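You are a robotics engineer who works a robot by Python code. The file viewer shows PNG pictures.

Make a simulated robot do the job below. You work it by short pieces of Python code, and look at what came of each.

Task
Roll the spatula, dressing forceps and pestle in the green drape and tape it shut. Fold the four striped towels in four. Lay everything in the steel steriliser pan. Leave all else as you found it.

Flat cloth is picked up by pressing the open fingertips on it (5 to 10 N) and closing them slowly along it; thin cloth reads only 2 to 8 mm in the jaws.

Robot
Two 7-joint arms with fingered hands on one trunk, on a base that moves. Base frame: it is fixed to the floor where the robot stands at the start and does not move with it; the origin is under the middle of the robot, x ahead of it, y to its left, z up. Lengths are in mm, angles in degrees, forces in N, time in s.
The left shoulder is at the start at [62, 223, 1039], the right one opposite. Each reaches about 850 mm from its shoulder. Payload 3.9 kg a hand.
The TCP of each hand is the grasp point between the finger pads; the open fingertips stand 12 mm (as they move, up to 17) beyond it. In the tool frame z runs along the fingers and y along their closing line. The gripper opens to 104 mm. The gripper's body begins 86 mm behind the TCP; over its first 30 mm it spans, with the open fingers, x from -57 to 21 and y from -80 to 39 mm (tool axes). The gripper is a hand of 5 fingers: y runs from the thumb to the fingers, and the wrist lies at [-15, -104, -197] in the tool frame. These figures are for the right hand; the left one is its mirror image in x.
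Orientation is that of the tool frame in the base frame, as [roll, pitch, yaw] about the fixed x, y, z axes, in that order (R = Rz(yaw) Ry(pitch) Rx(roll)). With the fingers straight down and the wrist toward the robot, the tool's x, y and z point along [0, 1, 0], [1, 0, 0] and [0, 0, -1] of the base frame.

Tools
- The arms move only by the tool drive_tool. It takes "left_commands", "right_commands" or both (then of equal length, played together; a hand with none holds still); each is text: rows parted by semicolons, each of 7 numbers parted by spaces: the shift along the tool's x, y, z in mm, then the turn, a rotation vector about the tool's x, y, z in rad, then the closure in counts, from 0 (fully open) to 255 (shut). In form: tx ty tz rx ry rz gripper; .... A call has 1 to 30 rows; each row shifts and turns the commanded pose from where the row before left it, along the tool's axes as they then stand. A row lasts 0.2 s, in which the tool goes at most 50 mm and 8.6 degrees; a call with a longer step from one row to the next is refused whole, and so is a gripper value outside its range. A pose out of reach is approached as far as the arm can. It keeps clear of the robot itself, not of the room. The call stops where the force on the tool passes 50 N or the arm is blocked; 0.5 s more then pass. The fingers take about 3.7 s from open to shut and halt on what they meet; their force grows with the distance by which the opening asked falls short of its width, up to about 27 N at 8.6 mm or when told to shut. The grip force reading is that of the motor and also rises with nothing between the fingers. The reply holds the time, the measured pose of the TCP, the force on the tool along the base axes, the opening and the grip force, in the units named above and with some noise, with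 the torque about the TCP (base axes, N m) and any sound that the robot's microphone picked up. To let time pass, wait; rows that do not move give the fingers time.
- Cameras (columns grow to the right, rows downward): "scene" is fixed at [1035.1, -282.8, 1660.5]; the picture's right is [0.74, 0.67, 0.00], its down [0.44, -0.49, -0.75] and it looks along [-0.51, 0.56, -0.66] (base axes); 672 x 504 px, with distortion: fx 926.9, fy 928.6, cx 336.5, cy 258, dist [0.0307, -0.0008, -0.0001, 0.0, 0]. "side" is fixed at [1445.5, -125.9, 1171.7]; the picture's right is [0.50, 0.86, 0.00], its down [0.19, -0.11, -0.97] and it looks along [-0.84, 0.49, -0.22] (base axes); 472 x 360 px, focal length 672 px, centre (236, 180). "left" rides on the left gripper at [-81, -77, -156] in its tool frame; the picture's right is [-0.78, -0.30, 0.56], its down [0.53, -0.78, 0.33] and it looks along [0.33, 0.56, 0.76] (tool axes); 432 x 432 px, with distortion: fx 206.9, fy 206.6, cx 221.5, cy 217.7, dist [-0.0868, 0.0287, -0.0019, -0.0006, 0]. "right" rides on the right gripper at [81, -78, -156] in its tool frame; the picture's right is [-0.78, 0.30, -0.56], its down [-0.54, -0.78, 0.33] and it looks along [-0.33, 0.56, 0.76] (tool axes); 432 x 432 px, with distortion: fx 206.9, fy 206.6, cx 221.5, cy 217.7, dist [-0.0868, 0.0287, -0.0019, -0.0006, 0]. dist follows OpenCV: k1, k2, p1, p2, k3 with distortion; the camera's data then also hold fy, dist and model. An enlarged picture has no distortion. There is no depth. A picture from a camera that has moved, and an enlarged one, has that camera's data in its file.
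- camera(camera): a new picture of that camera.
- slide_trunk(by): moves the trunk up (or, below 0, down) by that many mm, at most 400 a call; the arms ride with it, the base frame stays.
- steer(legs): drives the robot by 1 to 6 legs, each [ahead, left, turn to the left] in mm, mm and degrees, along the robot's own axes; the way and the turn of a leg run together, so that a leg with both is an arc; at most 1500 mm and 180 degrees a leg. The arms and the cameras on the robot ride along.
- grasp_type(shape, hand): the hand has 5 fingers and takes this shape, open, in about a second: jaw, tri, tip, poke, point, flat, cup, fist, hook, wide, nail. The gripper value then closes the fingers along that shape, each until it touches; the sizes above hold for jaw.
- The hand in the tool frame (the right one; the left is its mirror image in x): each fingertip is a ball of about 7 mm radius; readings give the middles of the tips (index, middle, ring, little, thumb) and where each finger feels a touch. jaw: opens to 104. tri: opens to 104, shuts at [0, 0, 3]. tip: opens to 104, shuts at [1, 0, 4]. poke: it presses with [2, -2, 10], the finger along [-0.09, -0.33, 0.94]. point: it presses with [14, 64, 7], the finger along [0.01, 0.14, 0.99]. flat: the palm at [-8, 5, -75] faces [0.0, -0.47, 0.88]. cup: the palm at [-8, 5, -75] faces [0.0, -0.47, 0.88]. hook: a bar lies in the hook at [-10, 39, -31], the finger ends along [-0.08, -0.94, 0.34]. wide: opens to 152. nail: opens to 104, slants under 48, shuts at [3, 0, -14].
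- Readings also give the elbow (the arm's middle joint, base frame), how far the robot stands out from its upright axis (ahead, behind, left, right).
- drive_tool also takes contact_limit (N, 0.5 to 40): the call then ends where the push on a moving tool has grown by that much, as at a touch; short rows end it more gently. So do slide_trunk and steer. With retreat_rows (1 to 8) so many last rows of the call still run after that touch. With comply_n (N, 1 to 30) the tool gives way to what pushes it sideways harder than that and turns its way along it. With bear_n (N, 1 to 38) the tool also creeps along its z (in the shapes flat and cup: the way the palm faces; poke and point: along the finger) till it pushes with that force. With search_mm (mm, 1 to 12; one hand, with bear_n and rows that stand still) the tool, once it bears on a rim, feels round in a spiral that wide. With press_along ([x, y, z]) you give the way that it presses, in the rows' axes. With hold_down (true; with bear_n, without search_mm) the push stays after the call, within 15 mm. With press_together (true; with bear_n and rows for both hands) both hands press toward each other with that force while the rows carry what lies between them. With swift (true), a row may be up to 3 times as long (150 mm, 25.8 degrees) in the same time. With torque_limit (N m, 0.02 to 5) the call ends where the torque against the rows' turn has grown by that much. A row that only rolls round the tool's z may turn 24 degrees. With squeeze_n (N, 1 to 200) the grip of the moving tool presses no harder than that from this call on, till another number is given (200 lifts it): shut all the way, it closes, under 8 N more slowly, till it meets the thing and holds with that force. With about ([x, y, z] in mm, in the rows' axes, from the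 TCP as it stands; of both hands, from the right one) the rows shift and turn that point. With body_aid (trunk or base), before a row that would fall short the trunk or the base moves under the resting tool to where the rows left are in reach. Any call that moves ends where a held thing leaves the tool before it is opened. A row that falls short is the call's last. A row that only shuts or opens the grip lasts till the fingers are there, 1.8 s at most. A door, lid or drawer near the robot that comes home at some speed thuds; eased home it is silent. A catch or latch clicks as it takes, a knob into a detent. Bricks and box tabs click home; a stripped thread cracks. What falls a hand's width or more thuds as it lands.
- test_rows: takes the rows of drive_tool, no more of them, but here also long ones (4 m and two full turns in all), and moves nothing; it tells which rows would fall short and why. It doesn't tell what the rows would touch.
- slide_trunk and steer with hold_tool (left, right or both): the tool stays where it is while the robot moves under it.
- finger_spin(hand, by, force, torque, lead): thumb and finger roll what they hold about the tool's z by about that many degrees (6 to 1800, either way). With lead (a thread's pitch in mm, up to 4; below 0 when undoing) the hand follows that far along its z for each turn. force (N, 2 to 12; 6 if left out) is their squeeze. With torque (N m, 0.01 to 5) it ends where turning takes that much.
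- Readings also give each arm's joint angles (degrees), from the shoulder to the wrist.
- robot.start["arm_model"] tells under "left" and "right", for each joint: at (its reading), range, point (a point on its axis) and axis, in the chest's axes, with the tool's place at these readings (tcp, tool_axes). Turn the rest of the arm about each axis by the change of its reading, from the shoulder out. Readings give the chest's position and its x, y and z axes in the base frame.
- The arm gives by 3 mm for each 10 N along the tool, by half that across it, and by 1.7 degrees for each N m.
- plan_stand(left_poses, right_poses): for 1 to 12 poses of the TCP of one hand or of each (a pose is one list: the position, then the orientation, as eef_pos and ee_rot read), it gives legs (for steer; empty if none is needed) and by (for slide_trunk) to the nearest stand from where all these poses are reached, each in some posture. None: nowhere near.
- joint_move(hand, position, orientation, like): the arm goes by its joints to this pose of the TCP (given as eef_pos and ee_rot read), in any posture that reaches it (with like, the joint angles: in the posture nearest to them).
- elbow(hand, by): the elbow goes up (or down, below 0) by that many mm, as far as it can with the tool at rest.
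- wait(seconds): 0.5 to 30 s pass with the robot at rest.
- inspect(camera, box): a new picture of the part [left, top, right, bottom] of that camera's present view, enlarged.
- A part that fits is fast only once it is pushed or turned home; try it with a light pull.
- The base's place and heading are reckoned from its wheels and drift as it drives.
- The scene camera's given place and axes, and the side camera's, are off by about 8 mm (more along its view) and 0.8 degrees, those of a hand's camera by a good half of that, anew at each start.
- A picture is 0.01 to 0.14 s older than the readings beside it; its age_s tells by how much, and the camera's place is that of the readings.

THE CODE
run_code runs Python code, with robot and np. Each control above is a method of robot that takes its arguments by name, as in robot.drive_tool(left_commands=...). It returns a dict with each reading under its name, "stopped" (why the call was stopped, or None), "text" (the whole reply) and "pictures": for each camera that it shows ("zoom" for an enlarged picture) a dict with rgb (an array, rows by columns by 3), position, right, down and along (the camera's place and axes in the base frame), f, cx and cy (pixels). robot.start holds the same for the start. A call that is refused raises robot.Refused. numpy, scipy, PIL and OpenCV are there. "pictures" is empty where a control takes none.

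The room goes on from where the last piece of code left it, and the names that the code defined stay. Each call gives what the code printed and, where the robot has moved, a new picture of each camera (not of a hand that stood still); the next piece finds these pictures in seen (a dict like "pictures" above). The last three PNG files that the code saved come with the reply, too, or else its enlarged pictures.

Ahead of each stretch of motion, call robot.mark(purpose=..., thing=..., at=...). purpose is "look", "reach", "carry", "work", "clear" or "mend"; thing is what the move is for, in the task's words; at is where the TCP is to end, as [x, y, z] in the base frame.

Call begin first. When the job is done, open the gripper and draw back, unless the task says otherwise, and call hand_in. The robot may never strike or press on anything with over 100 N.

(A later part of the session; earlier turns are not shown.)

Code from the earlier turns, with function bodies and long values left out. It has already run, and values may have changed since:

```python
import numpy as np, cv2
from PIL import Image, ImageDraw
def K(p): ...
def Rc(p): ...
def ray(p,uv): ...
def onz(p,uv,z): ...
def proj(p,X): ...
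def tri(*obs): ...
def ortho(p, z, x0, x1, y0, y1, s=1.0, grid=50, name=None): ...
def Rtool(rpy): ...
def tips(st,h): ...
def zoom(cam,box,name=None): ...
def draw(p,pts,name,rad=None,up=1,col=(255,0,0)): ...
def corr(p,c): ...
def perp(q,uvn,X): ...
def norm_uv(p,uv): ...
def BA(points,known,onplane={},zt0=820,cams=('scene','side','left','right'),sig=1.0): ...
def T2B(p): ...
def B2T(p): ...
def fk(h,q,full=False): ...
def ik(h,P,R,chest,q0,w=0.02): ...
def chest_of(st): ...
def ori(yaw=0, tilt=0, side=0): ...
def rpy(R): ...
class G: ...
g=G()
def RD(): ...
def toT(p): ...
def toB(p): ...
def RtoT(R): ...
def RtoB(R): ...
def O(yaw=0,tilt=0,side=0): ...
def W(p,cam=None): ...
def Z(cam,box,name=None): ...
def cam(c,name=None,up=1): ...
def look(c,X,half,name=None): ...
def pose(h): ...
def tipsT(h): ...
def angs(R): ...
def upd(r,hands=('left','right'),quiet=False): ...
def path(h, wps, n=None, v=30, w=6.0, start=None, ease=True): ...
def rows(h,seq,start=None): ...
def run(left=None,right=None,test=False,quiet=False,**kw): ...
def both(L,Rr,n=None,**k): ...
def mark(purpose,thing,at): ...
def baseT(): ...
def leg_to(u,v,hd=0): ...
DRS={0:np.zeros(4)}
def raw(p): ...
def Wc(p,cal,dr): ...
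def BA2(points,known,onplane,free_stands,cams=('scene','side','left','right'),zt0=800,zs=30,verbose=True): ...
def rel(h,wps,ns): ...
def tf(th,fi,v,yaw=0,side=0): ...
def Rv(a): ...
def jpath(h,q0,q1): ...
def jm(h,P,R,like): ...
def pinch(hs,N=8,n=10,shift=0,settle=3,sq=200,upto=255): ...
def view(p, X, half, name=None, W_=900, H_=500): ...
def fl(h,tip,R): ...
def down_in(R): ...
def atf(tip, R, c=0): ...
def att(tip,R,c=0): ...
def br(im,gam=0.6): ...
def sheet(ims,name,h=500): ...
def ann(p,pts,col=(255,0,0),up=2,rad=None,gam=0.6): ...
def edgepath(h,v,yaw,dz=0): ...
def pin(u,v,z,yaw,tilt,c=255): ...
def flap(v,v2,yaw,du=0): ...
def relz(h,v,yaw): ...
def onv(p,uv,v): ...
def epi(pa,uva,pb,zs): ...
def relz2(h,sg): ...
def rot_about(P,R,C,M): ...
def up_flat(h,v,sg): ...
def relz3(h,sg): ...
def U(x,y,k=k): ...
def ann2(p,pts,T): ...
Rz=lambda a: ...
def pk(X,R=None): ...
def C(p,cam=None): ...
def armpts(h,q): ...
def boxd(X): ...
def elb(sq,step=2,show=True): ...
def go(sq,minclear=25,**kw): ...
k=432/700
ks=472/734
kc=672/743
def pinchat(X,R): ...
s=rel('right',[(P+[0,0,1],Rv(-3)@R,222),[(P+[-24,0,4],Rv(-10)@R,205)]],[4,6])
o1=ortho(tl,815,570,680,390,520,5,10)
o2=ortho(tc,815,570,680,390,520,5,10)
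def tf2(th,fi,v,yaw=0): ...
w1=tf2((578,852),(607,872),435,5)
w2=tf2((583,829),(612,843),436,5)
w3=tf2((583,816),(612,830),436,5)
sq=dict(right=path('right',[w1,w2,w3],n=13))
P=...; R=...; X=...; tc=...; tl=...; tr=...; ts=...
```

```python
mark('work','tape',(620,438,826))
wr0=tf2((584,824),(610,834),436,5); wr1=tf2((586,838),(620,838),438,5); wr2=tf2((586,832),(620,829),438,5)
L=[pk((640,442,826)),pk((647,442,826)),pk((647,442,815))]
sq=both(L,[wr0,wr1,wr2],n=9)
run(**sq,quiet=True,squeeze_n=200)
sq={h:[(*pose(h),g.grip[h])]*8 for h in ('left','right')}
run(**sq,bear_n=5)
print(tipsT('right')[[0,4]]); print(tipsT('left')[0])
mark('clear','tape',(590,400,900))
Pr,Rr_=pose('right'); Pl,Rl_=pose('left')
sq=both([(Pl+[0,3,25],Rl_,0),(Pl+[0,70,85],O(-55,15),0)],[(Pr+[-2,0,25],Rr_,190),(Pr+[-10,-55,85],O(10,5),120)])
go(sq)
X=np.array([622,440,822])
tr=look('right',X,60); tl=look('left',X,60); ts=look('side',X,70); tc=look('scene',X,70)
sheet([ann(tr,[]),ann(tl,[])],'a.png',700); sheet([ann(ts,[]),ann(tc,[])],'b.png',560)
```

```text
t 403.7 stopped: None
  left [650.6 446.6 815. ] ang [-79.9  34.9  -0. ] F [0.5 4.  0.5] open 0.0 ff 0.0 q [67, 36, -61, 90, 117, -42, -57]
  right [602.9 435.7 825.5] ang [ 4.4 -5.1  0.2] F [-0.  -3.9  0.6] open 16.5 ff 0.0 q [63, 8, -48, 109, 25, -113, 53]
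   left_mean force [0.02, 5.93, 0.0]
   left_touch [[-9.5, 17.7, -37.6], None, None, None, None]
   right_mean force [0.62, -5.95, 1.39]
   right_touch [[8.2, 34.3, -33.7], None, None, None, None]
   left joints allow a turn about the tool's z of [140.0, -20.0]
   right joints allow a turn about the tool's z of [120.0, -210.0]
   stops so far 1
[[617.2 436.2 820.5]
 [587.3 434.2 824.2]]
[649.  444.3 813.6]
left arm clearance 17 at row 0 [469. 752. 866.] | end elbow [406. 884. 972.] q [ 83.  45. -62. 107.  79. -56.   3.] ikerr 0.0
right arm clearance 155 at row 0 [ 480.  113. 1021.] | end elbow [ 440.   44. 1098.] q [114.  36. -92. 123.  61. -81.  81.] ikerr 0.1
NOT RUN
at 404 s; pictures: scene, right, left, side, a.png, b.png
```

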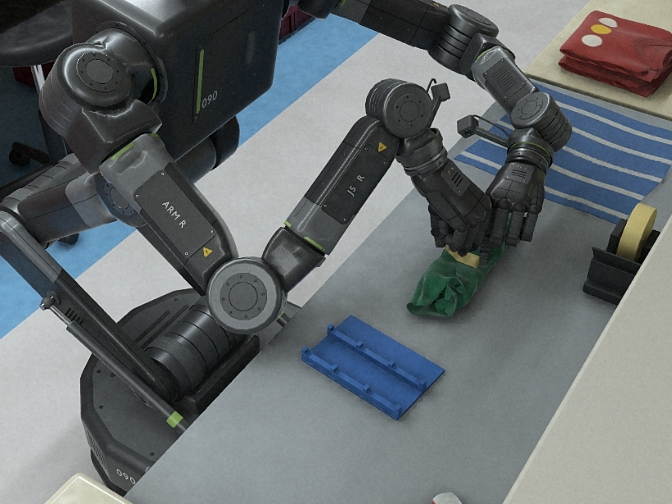

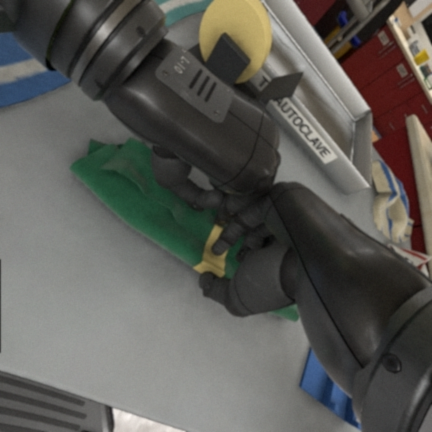

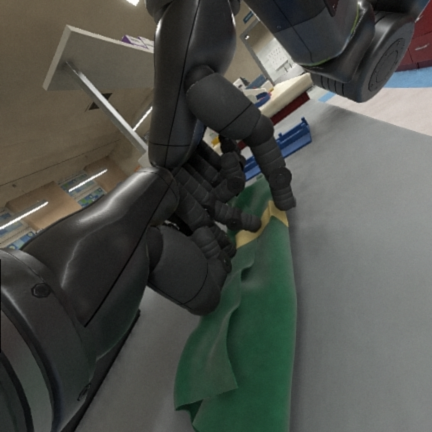

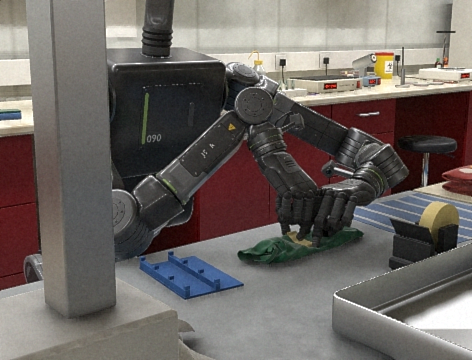

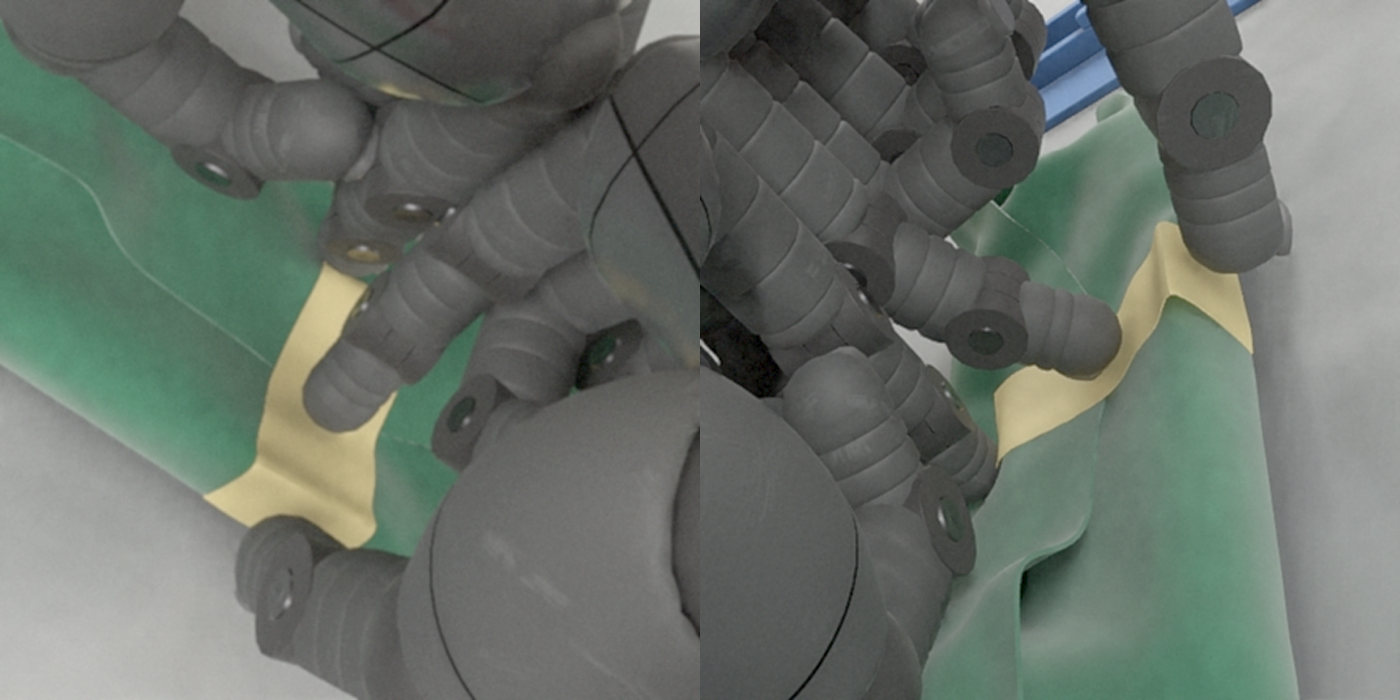

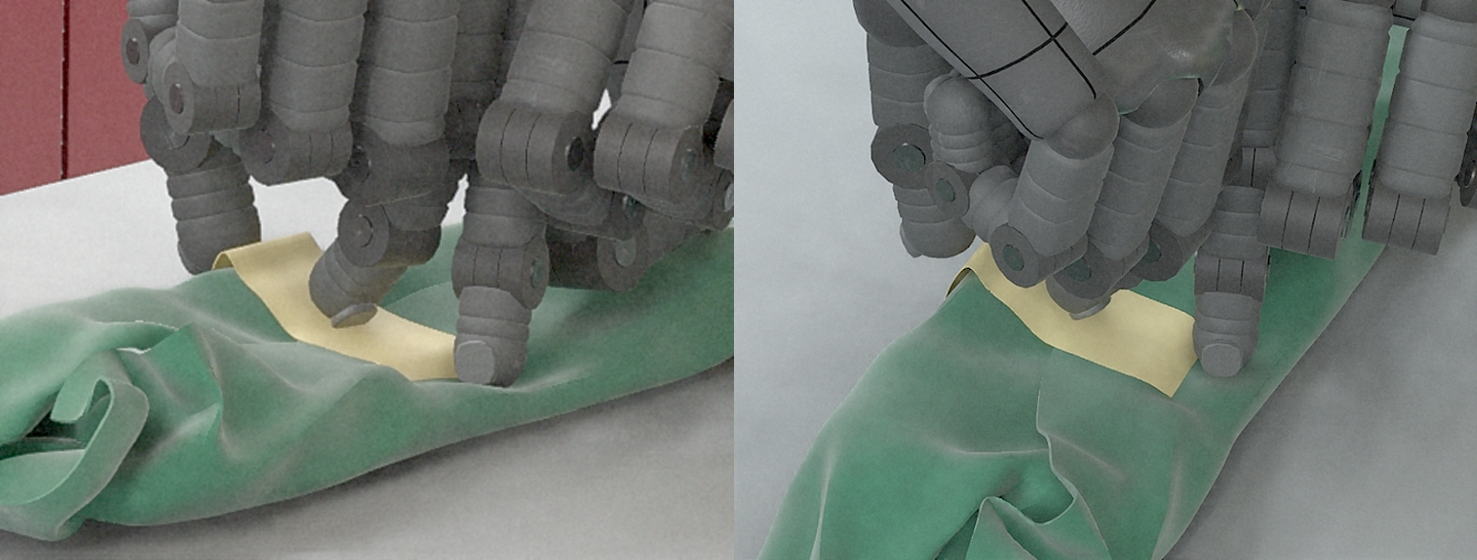

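```python
Pr,Rr_=pose('right'); Pl,Rl_=pose('left')
sq=both([(Pl+[3,8,20],Rl_,0),(Pl+[0,70,85],O(-55,15),0)],[(Pr+[-6,-7,20],Rr_,200),(Pr+[-10,-55,85],O(10,5),120)])
go(sq,minclear=10)
X=np.array([618,440,820])
tr=look('right',X,60); tl=look('left',X,60); ts=look('side',X,70); tc=look('scene',X,70)
sheet([ann(tr,[]),ann(tl,[])],'a.png',700); sheet([ann(ts,[]),ann(tc,[])],'b.png',560)
pl=look('left',(625,450,815),160); pr=look('right',(625,440,815),160)
o1=ortho(pl,815,540,720,280,620,1.8,25); o2=ortho(pr,815,540,720,280,620,1.8,25)
Image.fromarray(br(np.hstack([o1,o2]))).save('c.png')
```

```text
left arm clearance 14 at row 0 [469. 750. 863.] | end elbow [406. 884. 972.] q [ 83.  45. -62. 107.  79. -56.   3.] ikerr 0.0
right arm clearance 150 at row 0 [ 478.  111. 1016.] | end elbow [ 440.   44. 1098.] q [114.  36. -92. 123.  61. -81.  81.] ikerr 0.1
t 405.8 stopped: None
  left [649.4 513.7 899.9] ang [-55.1  15.1   0. ] F [-0.1 -0.2  0.2] open 0.0 ff 0.1 q [94, 47, -76, 108, 83, -48, 6]
  right [592.8 383.1 910.4] ang [10.4  5.1 -0.3] F [0.5 0.  0.2] open 53.6 ff 0.1 q [83, 28, -58, 123, 46, -104, 63]
   left joints allow a turn about the tool's z of [170.0, -160.0]
   right joints allow a turn about the tool's z of [110.0, -220.0]
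   stops so far 1
at 406 s; pictures: scene, right, left, side, a.png, b.png, c.png
```

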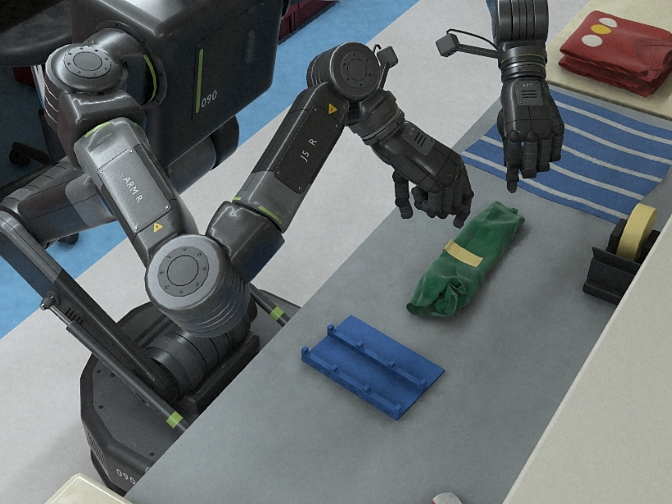

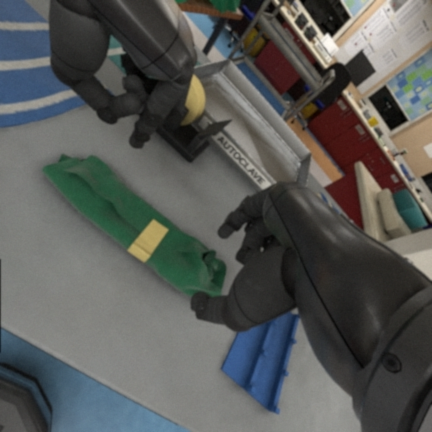

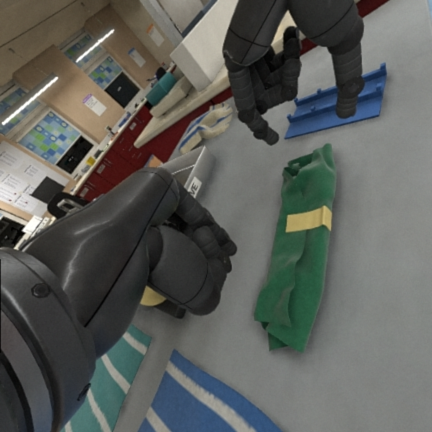

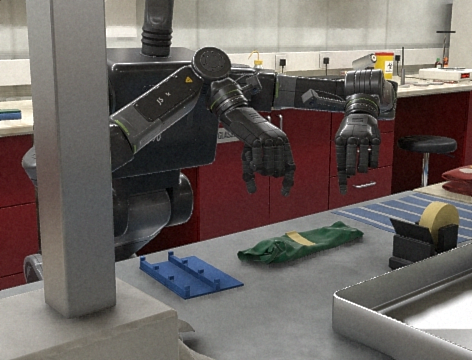

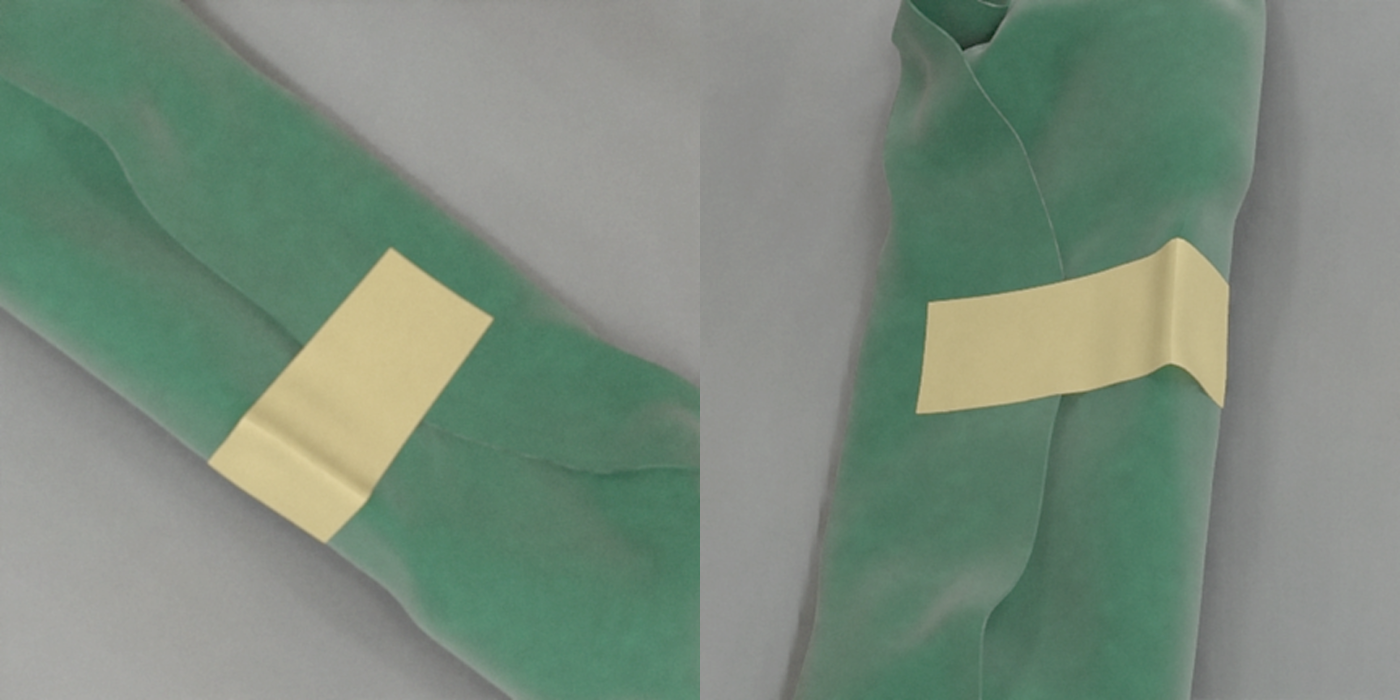

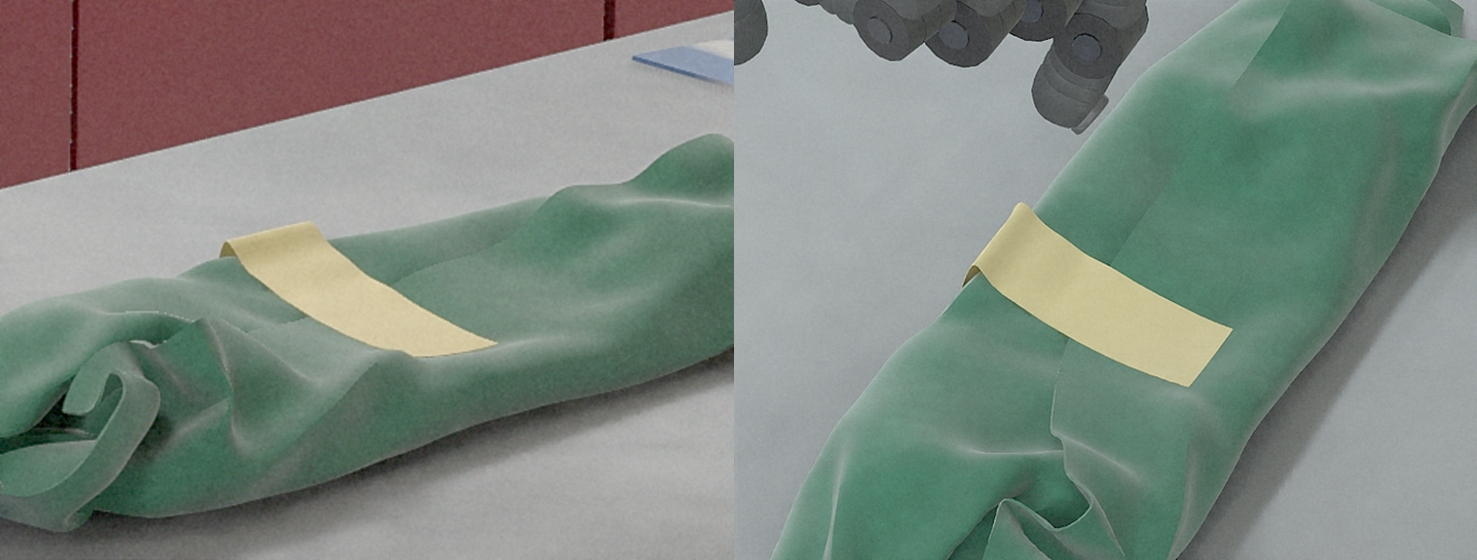

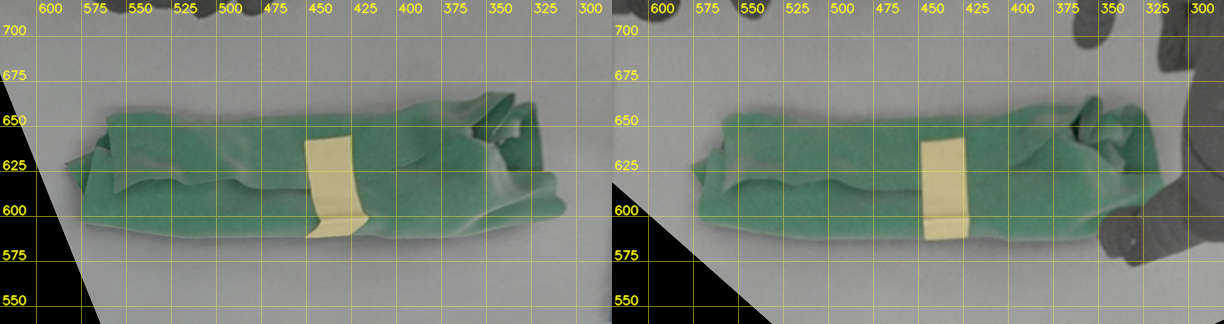

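```python
mark('reach','blue striped towel',(645,783,1000))
for h in ('left','right'):
    upd(robot.grasp_type(shape='jaw',hand=h),quiet=True); g.grip[h]=0
r=upd(robot.slide_trunk(by=110),quiet=True)
r=upd(robot.steer(legs=[leg_to(104,783,0)]))
print(baseT(),toT(g.st['chest position']),g.st['chest axes'],[toT(g.st[h+'_elbow']) for h in ('left','right')])
g.stand=4; DRS[4]=g.DR.copy()
p1=look('scene',(640,780,900),240); p2=look('side',(620,790,990),150)
T=np.vstack([tipsT('left'),tipsT('right')])
sheet([ann(p1,T,rad=7.5),ann(p2,T,rad=7.5)],'a.png',650)
pl=cam('left'); pr=cam('right'); p1=look('scene',(640,780,800),230)
o=[ortho(p,801,470,830,600,960,1.6,50) for p in (pl,pr,p1)]
Image.fromarray(br(np.hstack(o),.8)).save('c.png')
```

```text
t 412.1 stopped: None
  left [ 650.2  851.8 1009. ] ang [-55.3  15.    0.1] F [-0.2  0.1  0. ] open 96.7 ff 0.0 q [69, 37, -53, 98, 76, -62, -4]
  right [ 593.1  721.2 1019.7] ang [10.4  4.7 -0.4] F [ 0.2  0.4 -0.1] open 99.5 ff 0.1 q [66, 22, -47, 115, 36, -106, 49]
   stops so far 1
(array([103.2, 780.1]), np.float64(-0.2016955464348547)) [  92.3  785.5 1157.3] [[0.9866, 0.154, -0.0545], [-0.1544, 0.988, -0.004], [0.0532, 0.0124, 0.9985]] [array([ 384.7, 1186.9, 1058. ]), array([ 410.4,  449.6, 1025. ])]
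at 414 s; pictures: scene, right, left, side, a.png, c.png
```

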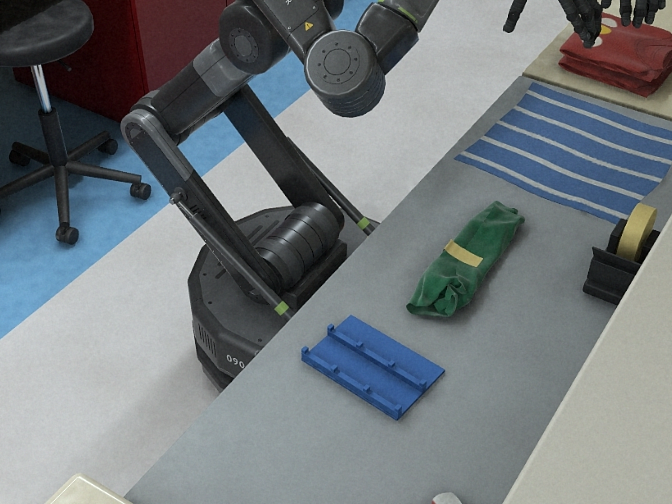

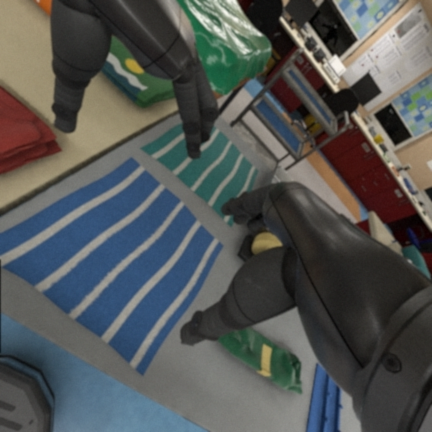

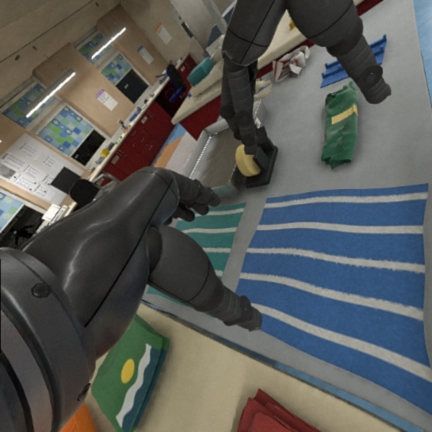

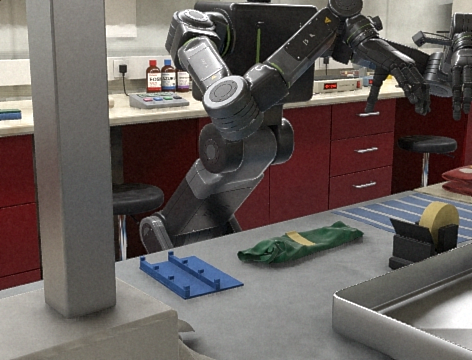

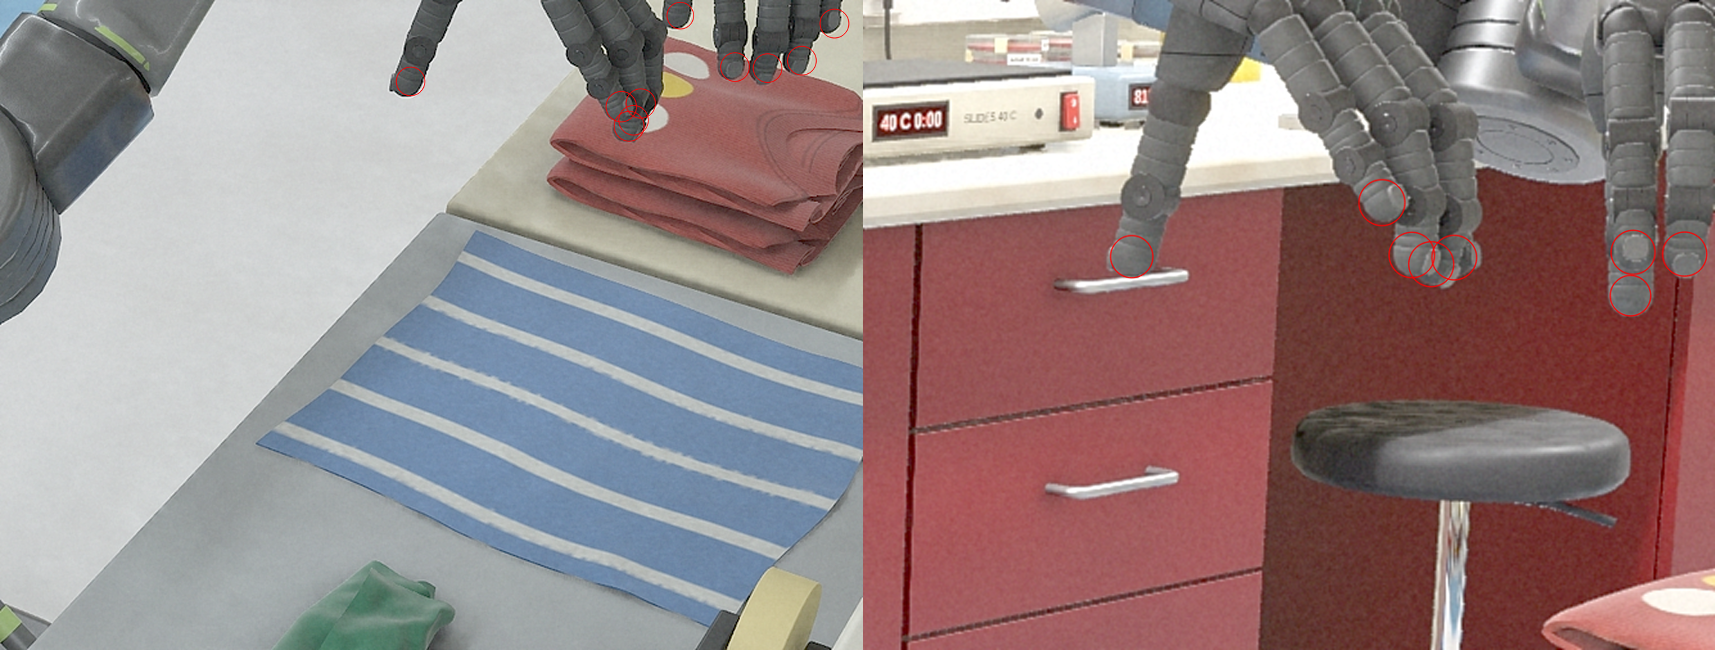

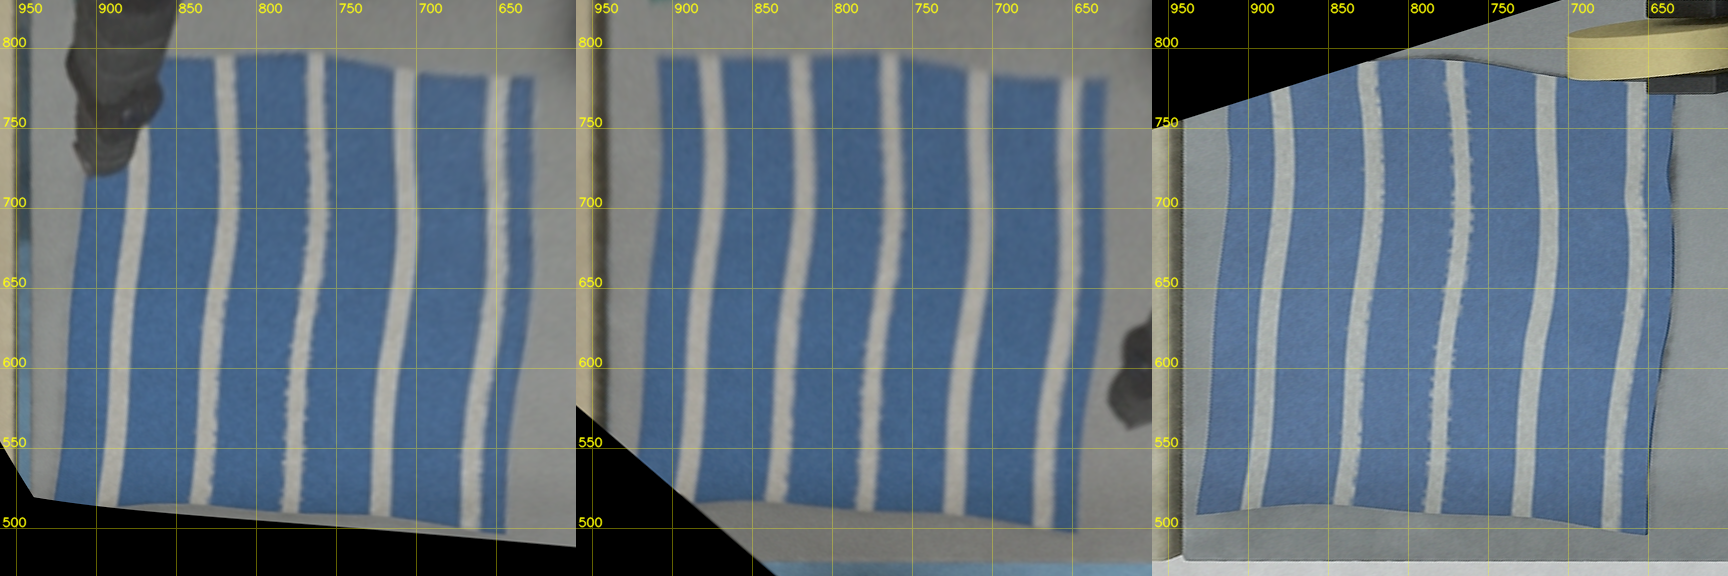

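```python
g.DR=g.DR+np.array([-1,2.5,0,0]); DRS[4]=g.DR.copy()
def P_on(X,R,z): # TCP so that the pinch centre is over X
    return np.array([X[0],X[1],z])-np.array([*(R[:,2]*3.3)[:2],0])
RL=O(-6,2); RR=O(-1,2)
PL=P_on((653.5,886.5),RL,815.5); PR=P_on((640.5,665.5),RR,815.5)
sq=both([(PL+[0,0,70],RL,110),(PL,RL,125)],[(PR+[0,0,70],RR,110),(PR,RR,125)])
mark('reach','blue striped towel',(PL+PR)/2)
if go(sq):
    mark('work','blue striped towel',(PL+PR)/2)
    pinch(('left','right'),N=9,n=12,shift=0,settle=4)
    for h in ('left','right'): print(tipsT(h))
    pl=look('left',(655,860,815),100); pr=look('right',(642,690,815),100)
    sheet([ann(pl,[]),ann(pr,[])],'c.png',600)
    p1=look('scene',(645,780,810),230,'a.png')
    o=[ortho(p,801,470,830,600,960,1.6,50) for p in (cam('left'),cam('right'),p1)]
    Image.fromarray(br(np.hstack(o),.8)).save('b.png')
```

```text
left arm clearance 159 at row 13 [ 544.  913. 1009.] | end elbow [ 381. 1168. 1014.] q [ 63.  33. -75.  97.  31. -69.  61.] ikerr 0.0
right arm clearance 159 at row 13 [ 529.  653. 1009.] | end elbow [ 375.  392. 1021.] q [ 63.  35. -77. 100.  29. -73.  69.] ikerr 0.0
t 418.6 stopped: None
  left [653.7 885.5 815.8] ang [-6.1  2.1  0.2] F [ 0.1 -0.   0.1] open 52.8 ff 0.1 q [56, 31, -65, 97, 28, -73, 54]
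  right [640.4 664.7 815.5] ang [-1.   2.1  0. ] F [ 0.3 -0.  -0.1] open 53.1 ff 0.0 q [46, 28, -53, 100, 19, -81, 53]
   left joints allow a turn about the tool's z of [140.0, -70.0]
   right joints allow a turn about the tool's z of [60.0, -160.0]
   stops so far 1
t 425.8 stopped: None
  left [655.2 884.8 811.4] ang [-6.1  2.8  0. ] F [ 0.6  1.6 10. ] open 3.8 ff 27.1 q [55, 30, -65, 96, 27, -71, 54]
  right [641.6 664.8 811.8] ang [-1.   2.8  0.2] F [-0.7 -1.6  9.7] open 5.0 ff 26.8 q [45, 27, -53, 100, 18, -80, 53]
   left_mean force [-0.01, 0.01, 8.25]
   left_touch [[-8.1, 10.4, 11.5], None, None, None, None]
   right_mean force [-0.08, -0.05, 8.28]
   left joints allow a turn about the tool's z of [130.0, -140.0]
   right joints allow a turn about the tool's z of [60.0, -160.0]
   stops so far 1
[[[-10.9, 9.4, 2.5], [11.3, 3.9, 1.0], [28.3, 4.0, 0.2], [43.1, 5.9, -12.6], [-4.2, -0.6, -0.2]], [[6.8, 10.1, 2.9], [-11.8, 6.4, 2.0], [-27.9, 4.6, 0.6], [-43.1, 6.9, -11.6], [2.1, -2.1, 0.3]]]
[[663.5 873.  809.4]
 [660.3 895.6 810.6]
 [662.2 912.5 811.4]
 [665.  927.1 824.3]
 [654.2 880.7 811.6]]
[[652.  671.4 809.4]
 [647.9 652.9 810.1]
 [645.8 636.8 811.3]
 [647.2 621.5 823.6]
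 [639.6 666.9 811.4]]
at 426 s; pictures: scene, right, left, side, c.png, a.png, b.png
```

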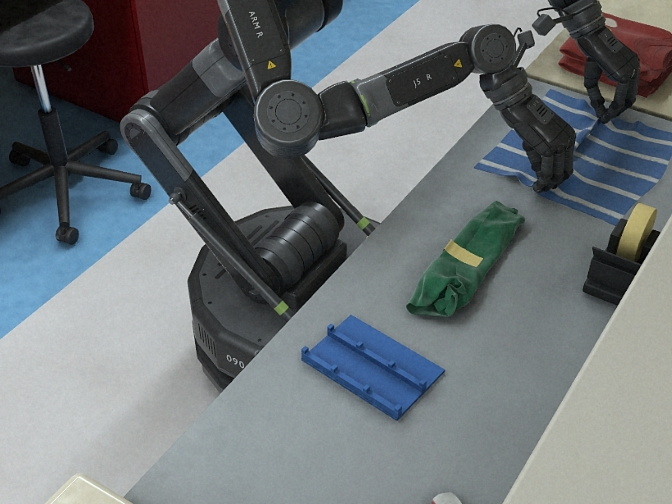

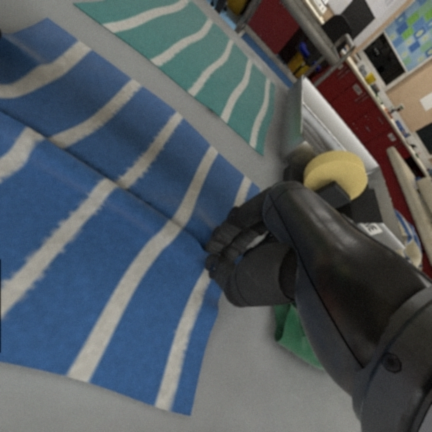

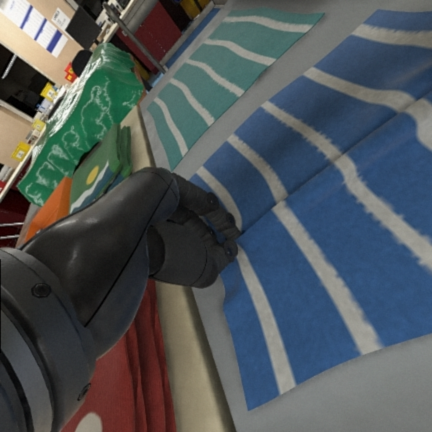

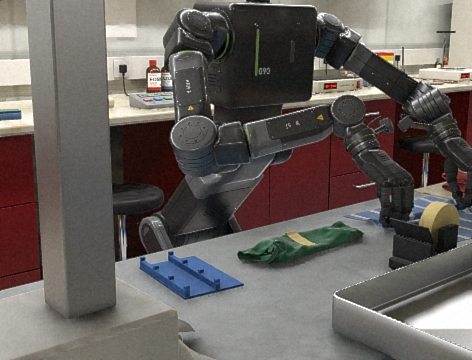

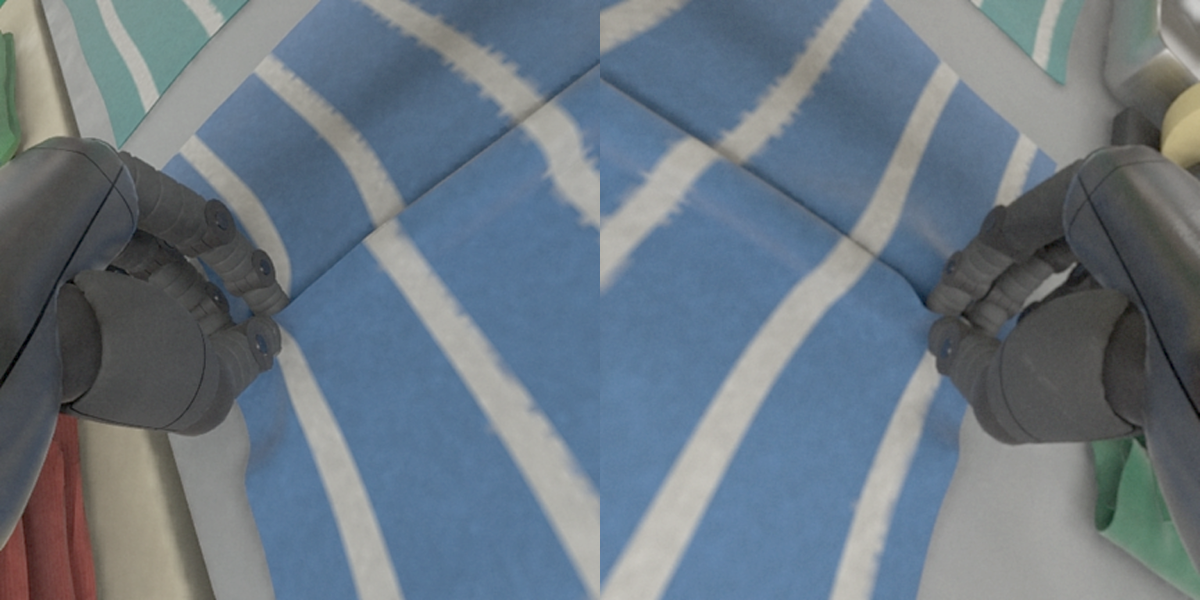

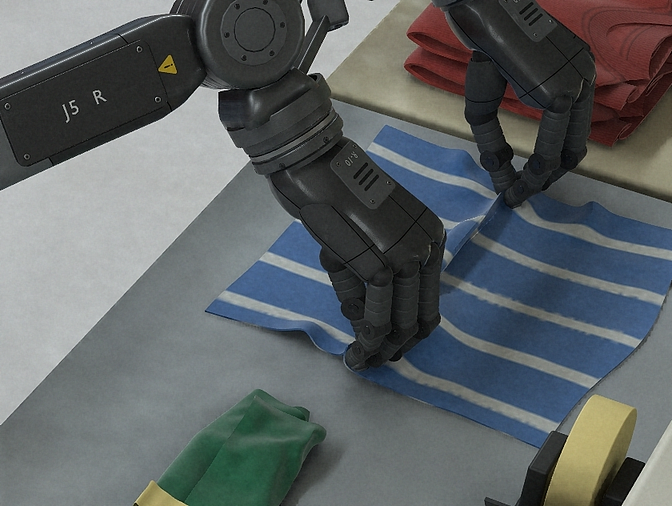

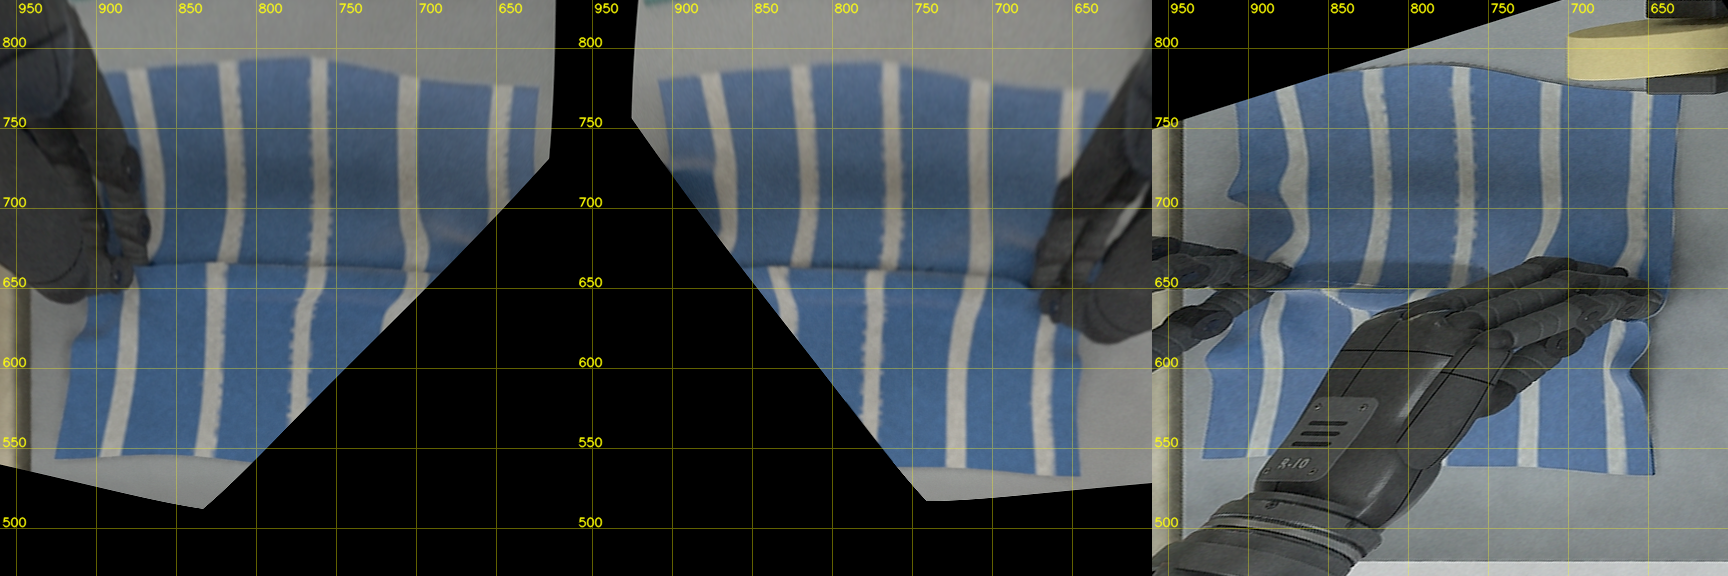

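```python
mark('work','blue striped towel',(705,775,968))
RL=O(-4,2); RR=O(3,2)
L=[((657,884.5,850),RL,255),((672,884,915),RL,255),((705,884,968),RL,255)]
Rr=[((645,665,850),RR,255),((666,665,915),RR,255),((705,665,968),RR,255)]
if go(both(L,Rr,v=22)):
    pl=look('left',(705,810,890),170); pr=look('right',(705,740,890),170)
    sheet([ann(pl,[]),ann(pr,[])],'c.png',600)
    p1=look('scene',(705,775,885),200,'a.png'); p2=look('side',(705,775,885),170)
    Image.fromarray(ann(p2,[],gam=.8)).save('b.png')
```

```text
left arm clearance 161 at row 0 [ 544.  911. 1011.] | end elbow [ 420. 1153. 1140.] q [ 89.  31. -84.  89.  54. -72.  58.] ikerr 0.0
right arm clearance 161 at row 0 [ 474.  562. 1011.] | end elbow [ 415.  402. 1139.] q [ 89.  32. -84.  90.  54. -72.  58.] ikerr 0.0
t 428.2 stopped: None
  left [705.4 883.8 960.7] ang [-4.1  1.2  0.3] F [0.  0.  0.3] open 1.3 ff 26.6 q [71, 25, -58, 89, 40, -86, 46]
  right [707.  665.4 960.2] ang [3.  1.3 0. ] F [ 0.2  0.1 -0.1] open 2.4 ff 26.8 q [65, 22, -46, 90, 33, -90, 39]
   left joints allow a turn about the tool's z of [110.0, -110.0]
   right joints allow a turn about the tool's z of [110.0, -110.0]
   stops so far 1
at 429 s; pictures: scene, right, left, side, c.png, a.png, b.png
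```

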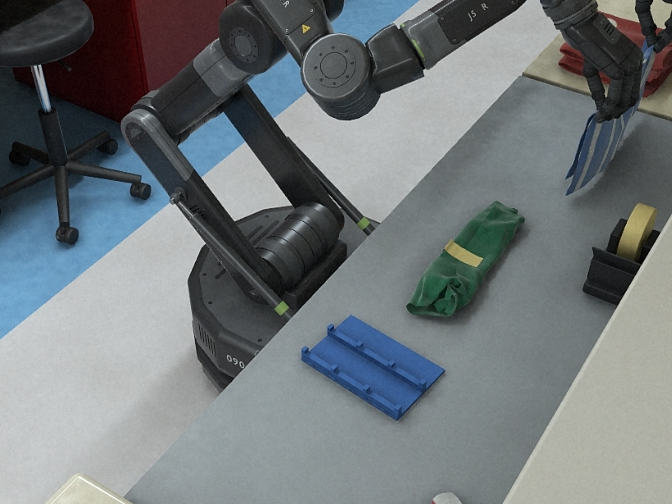

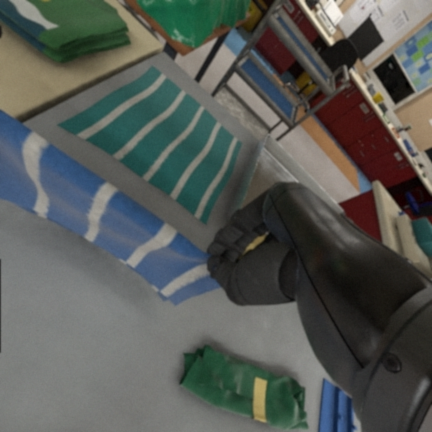

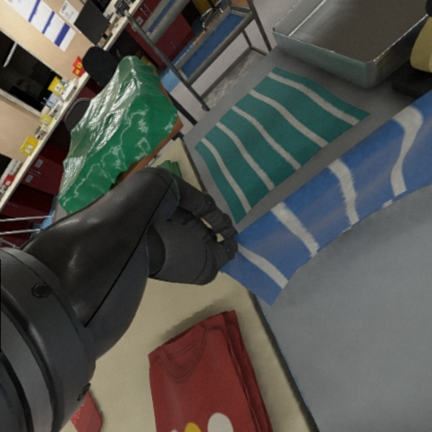

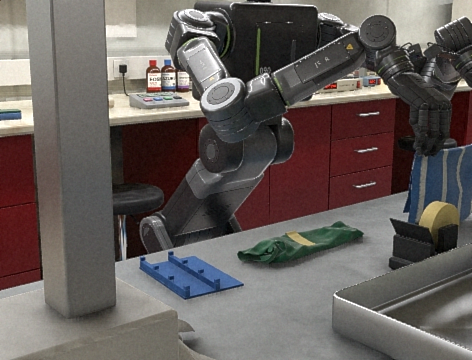

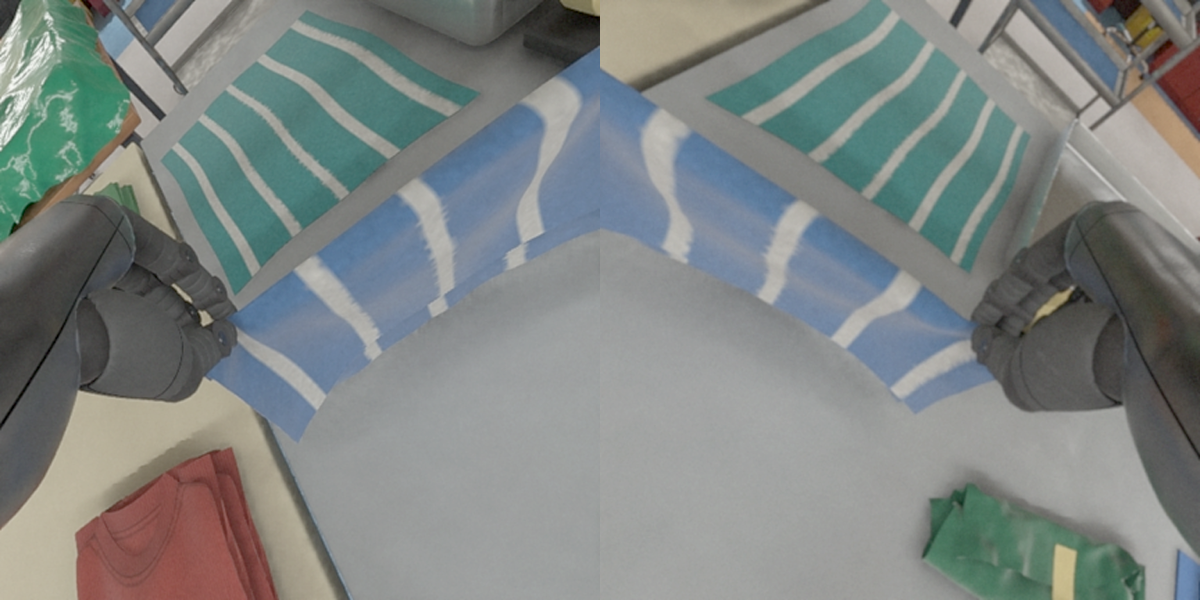

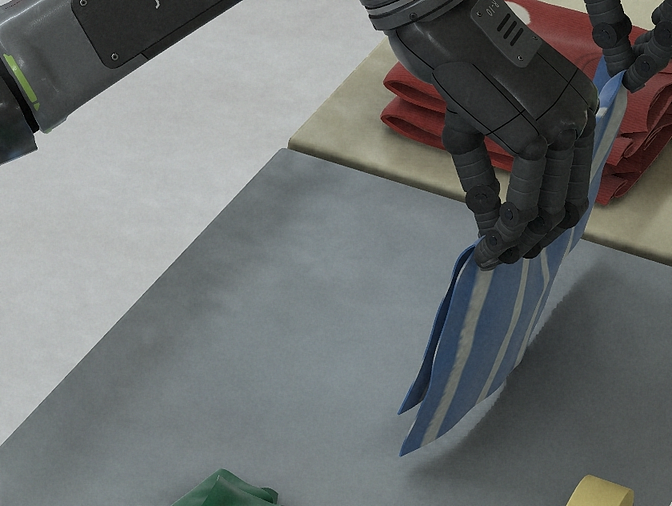

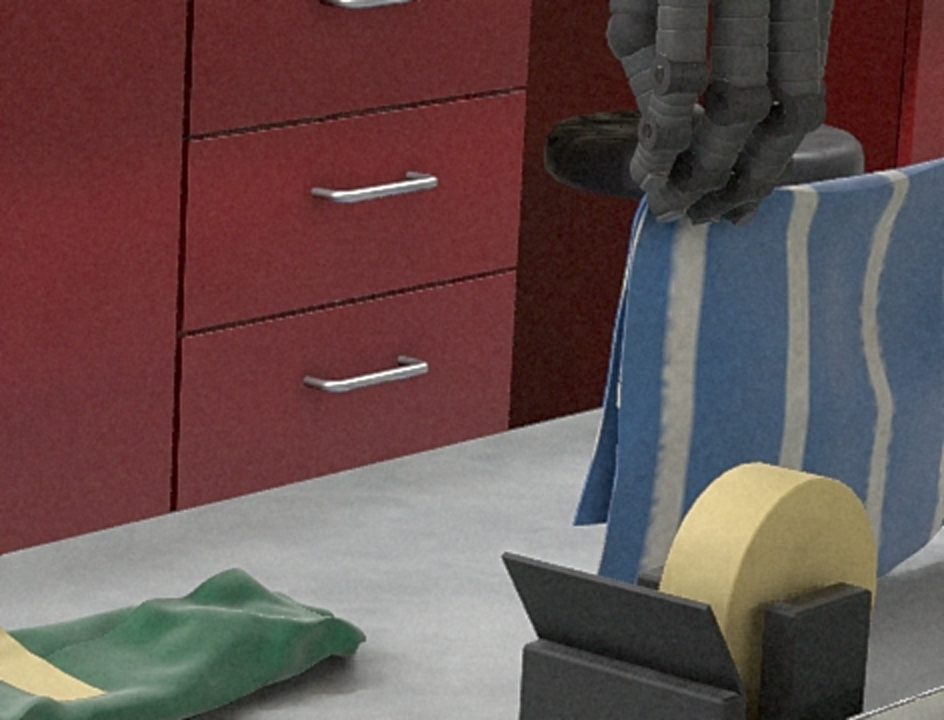

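```python
mark('work','blue striped towel',(548,775,822))
def side2(u,z,t,vl=884,vr=665,yl=-4,yr=3): return ((u,vl,z),Rv(t)@O(yl,2),255),((u,vr,z),Rv(t)@O(yr,2),255)
W_=[side2(675,950,6),side2(640,932,14),side2(612,905,22)]
sq=both([w[0] for w in W_],[w[1] for w in W_],n=5,ease=False)
if go(sq):
    pl=look('left',(660,810,840),150); pr=look('right',(660,740,840),150)
    sheet([ann(pl,[]),ann(pr,[])],'c.png',600)
    p1=look('scene',(660,740,840),170,'a.png'); p2=look('side',(660,720,840),120)
    Image.fromarray(ann(p2,[],gam=.8)).save('b.png')
```

```text
left arm clearance 153 at row 4 [ 327. 1175.  956.] | end elbow [ 327. 1175.  956.] q [ 45.  34. -58. 122.   1. -81.  61.] ikerr 0.0
right arm clearance 161 at row 4 [322. 376. 963.] | end elbow [322. 376. 963.] q [ 46.  37. -59. 123.   3. -80.  62.] ikerr 0.1
t 430.9 stopped: None
  left [611.8 883.6 905.4] ang [-4.  24.2  1.4] F [ 0.2 -0.1  0. ] open 1.3 ff 26.6 q [52, 37, -67, 122, 3, -82, 68]
  right [611.  664.6 905.4] ang [ 3.1 24.2 -1.1] F [0.7 0.7 0.2] open 2.4 ff 26.9 q [42, 35, -54, 123, 1, -80, 59]
   left joints allow a turn about the tool's z of [250.0, -80.0]
   right joints allow a turn about the tool's z of [80.0, -250.0]
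   stops so far 1
at 431 s; pictures: scene, right, left, side, c.png, a.png, b.png
```

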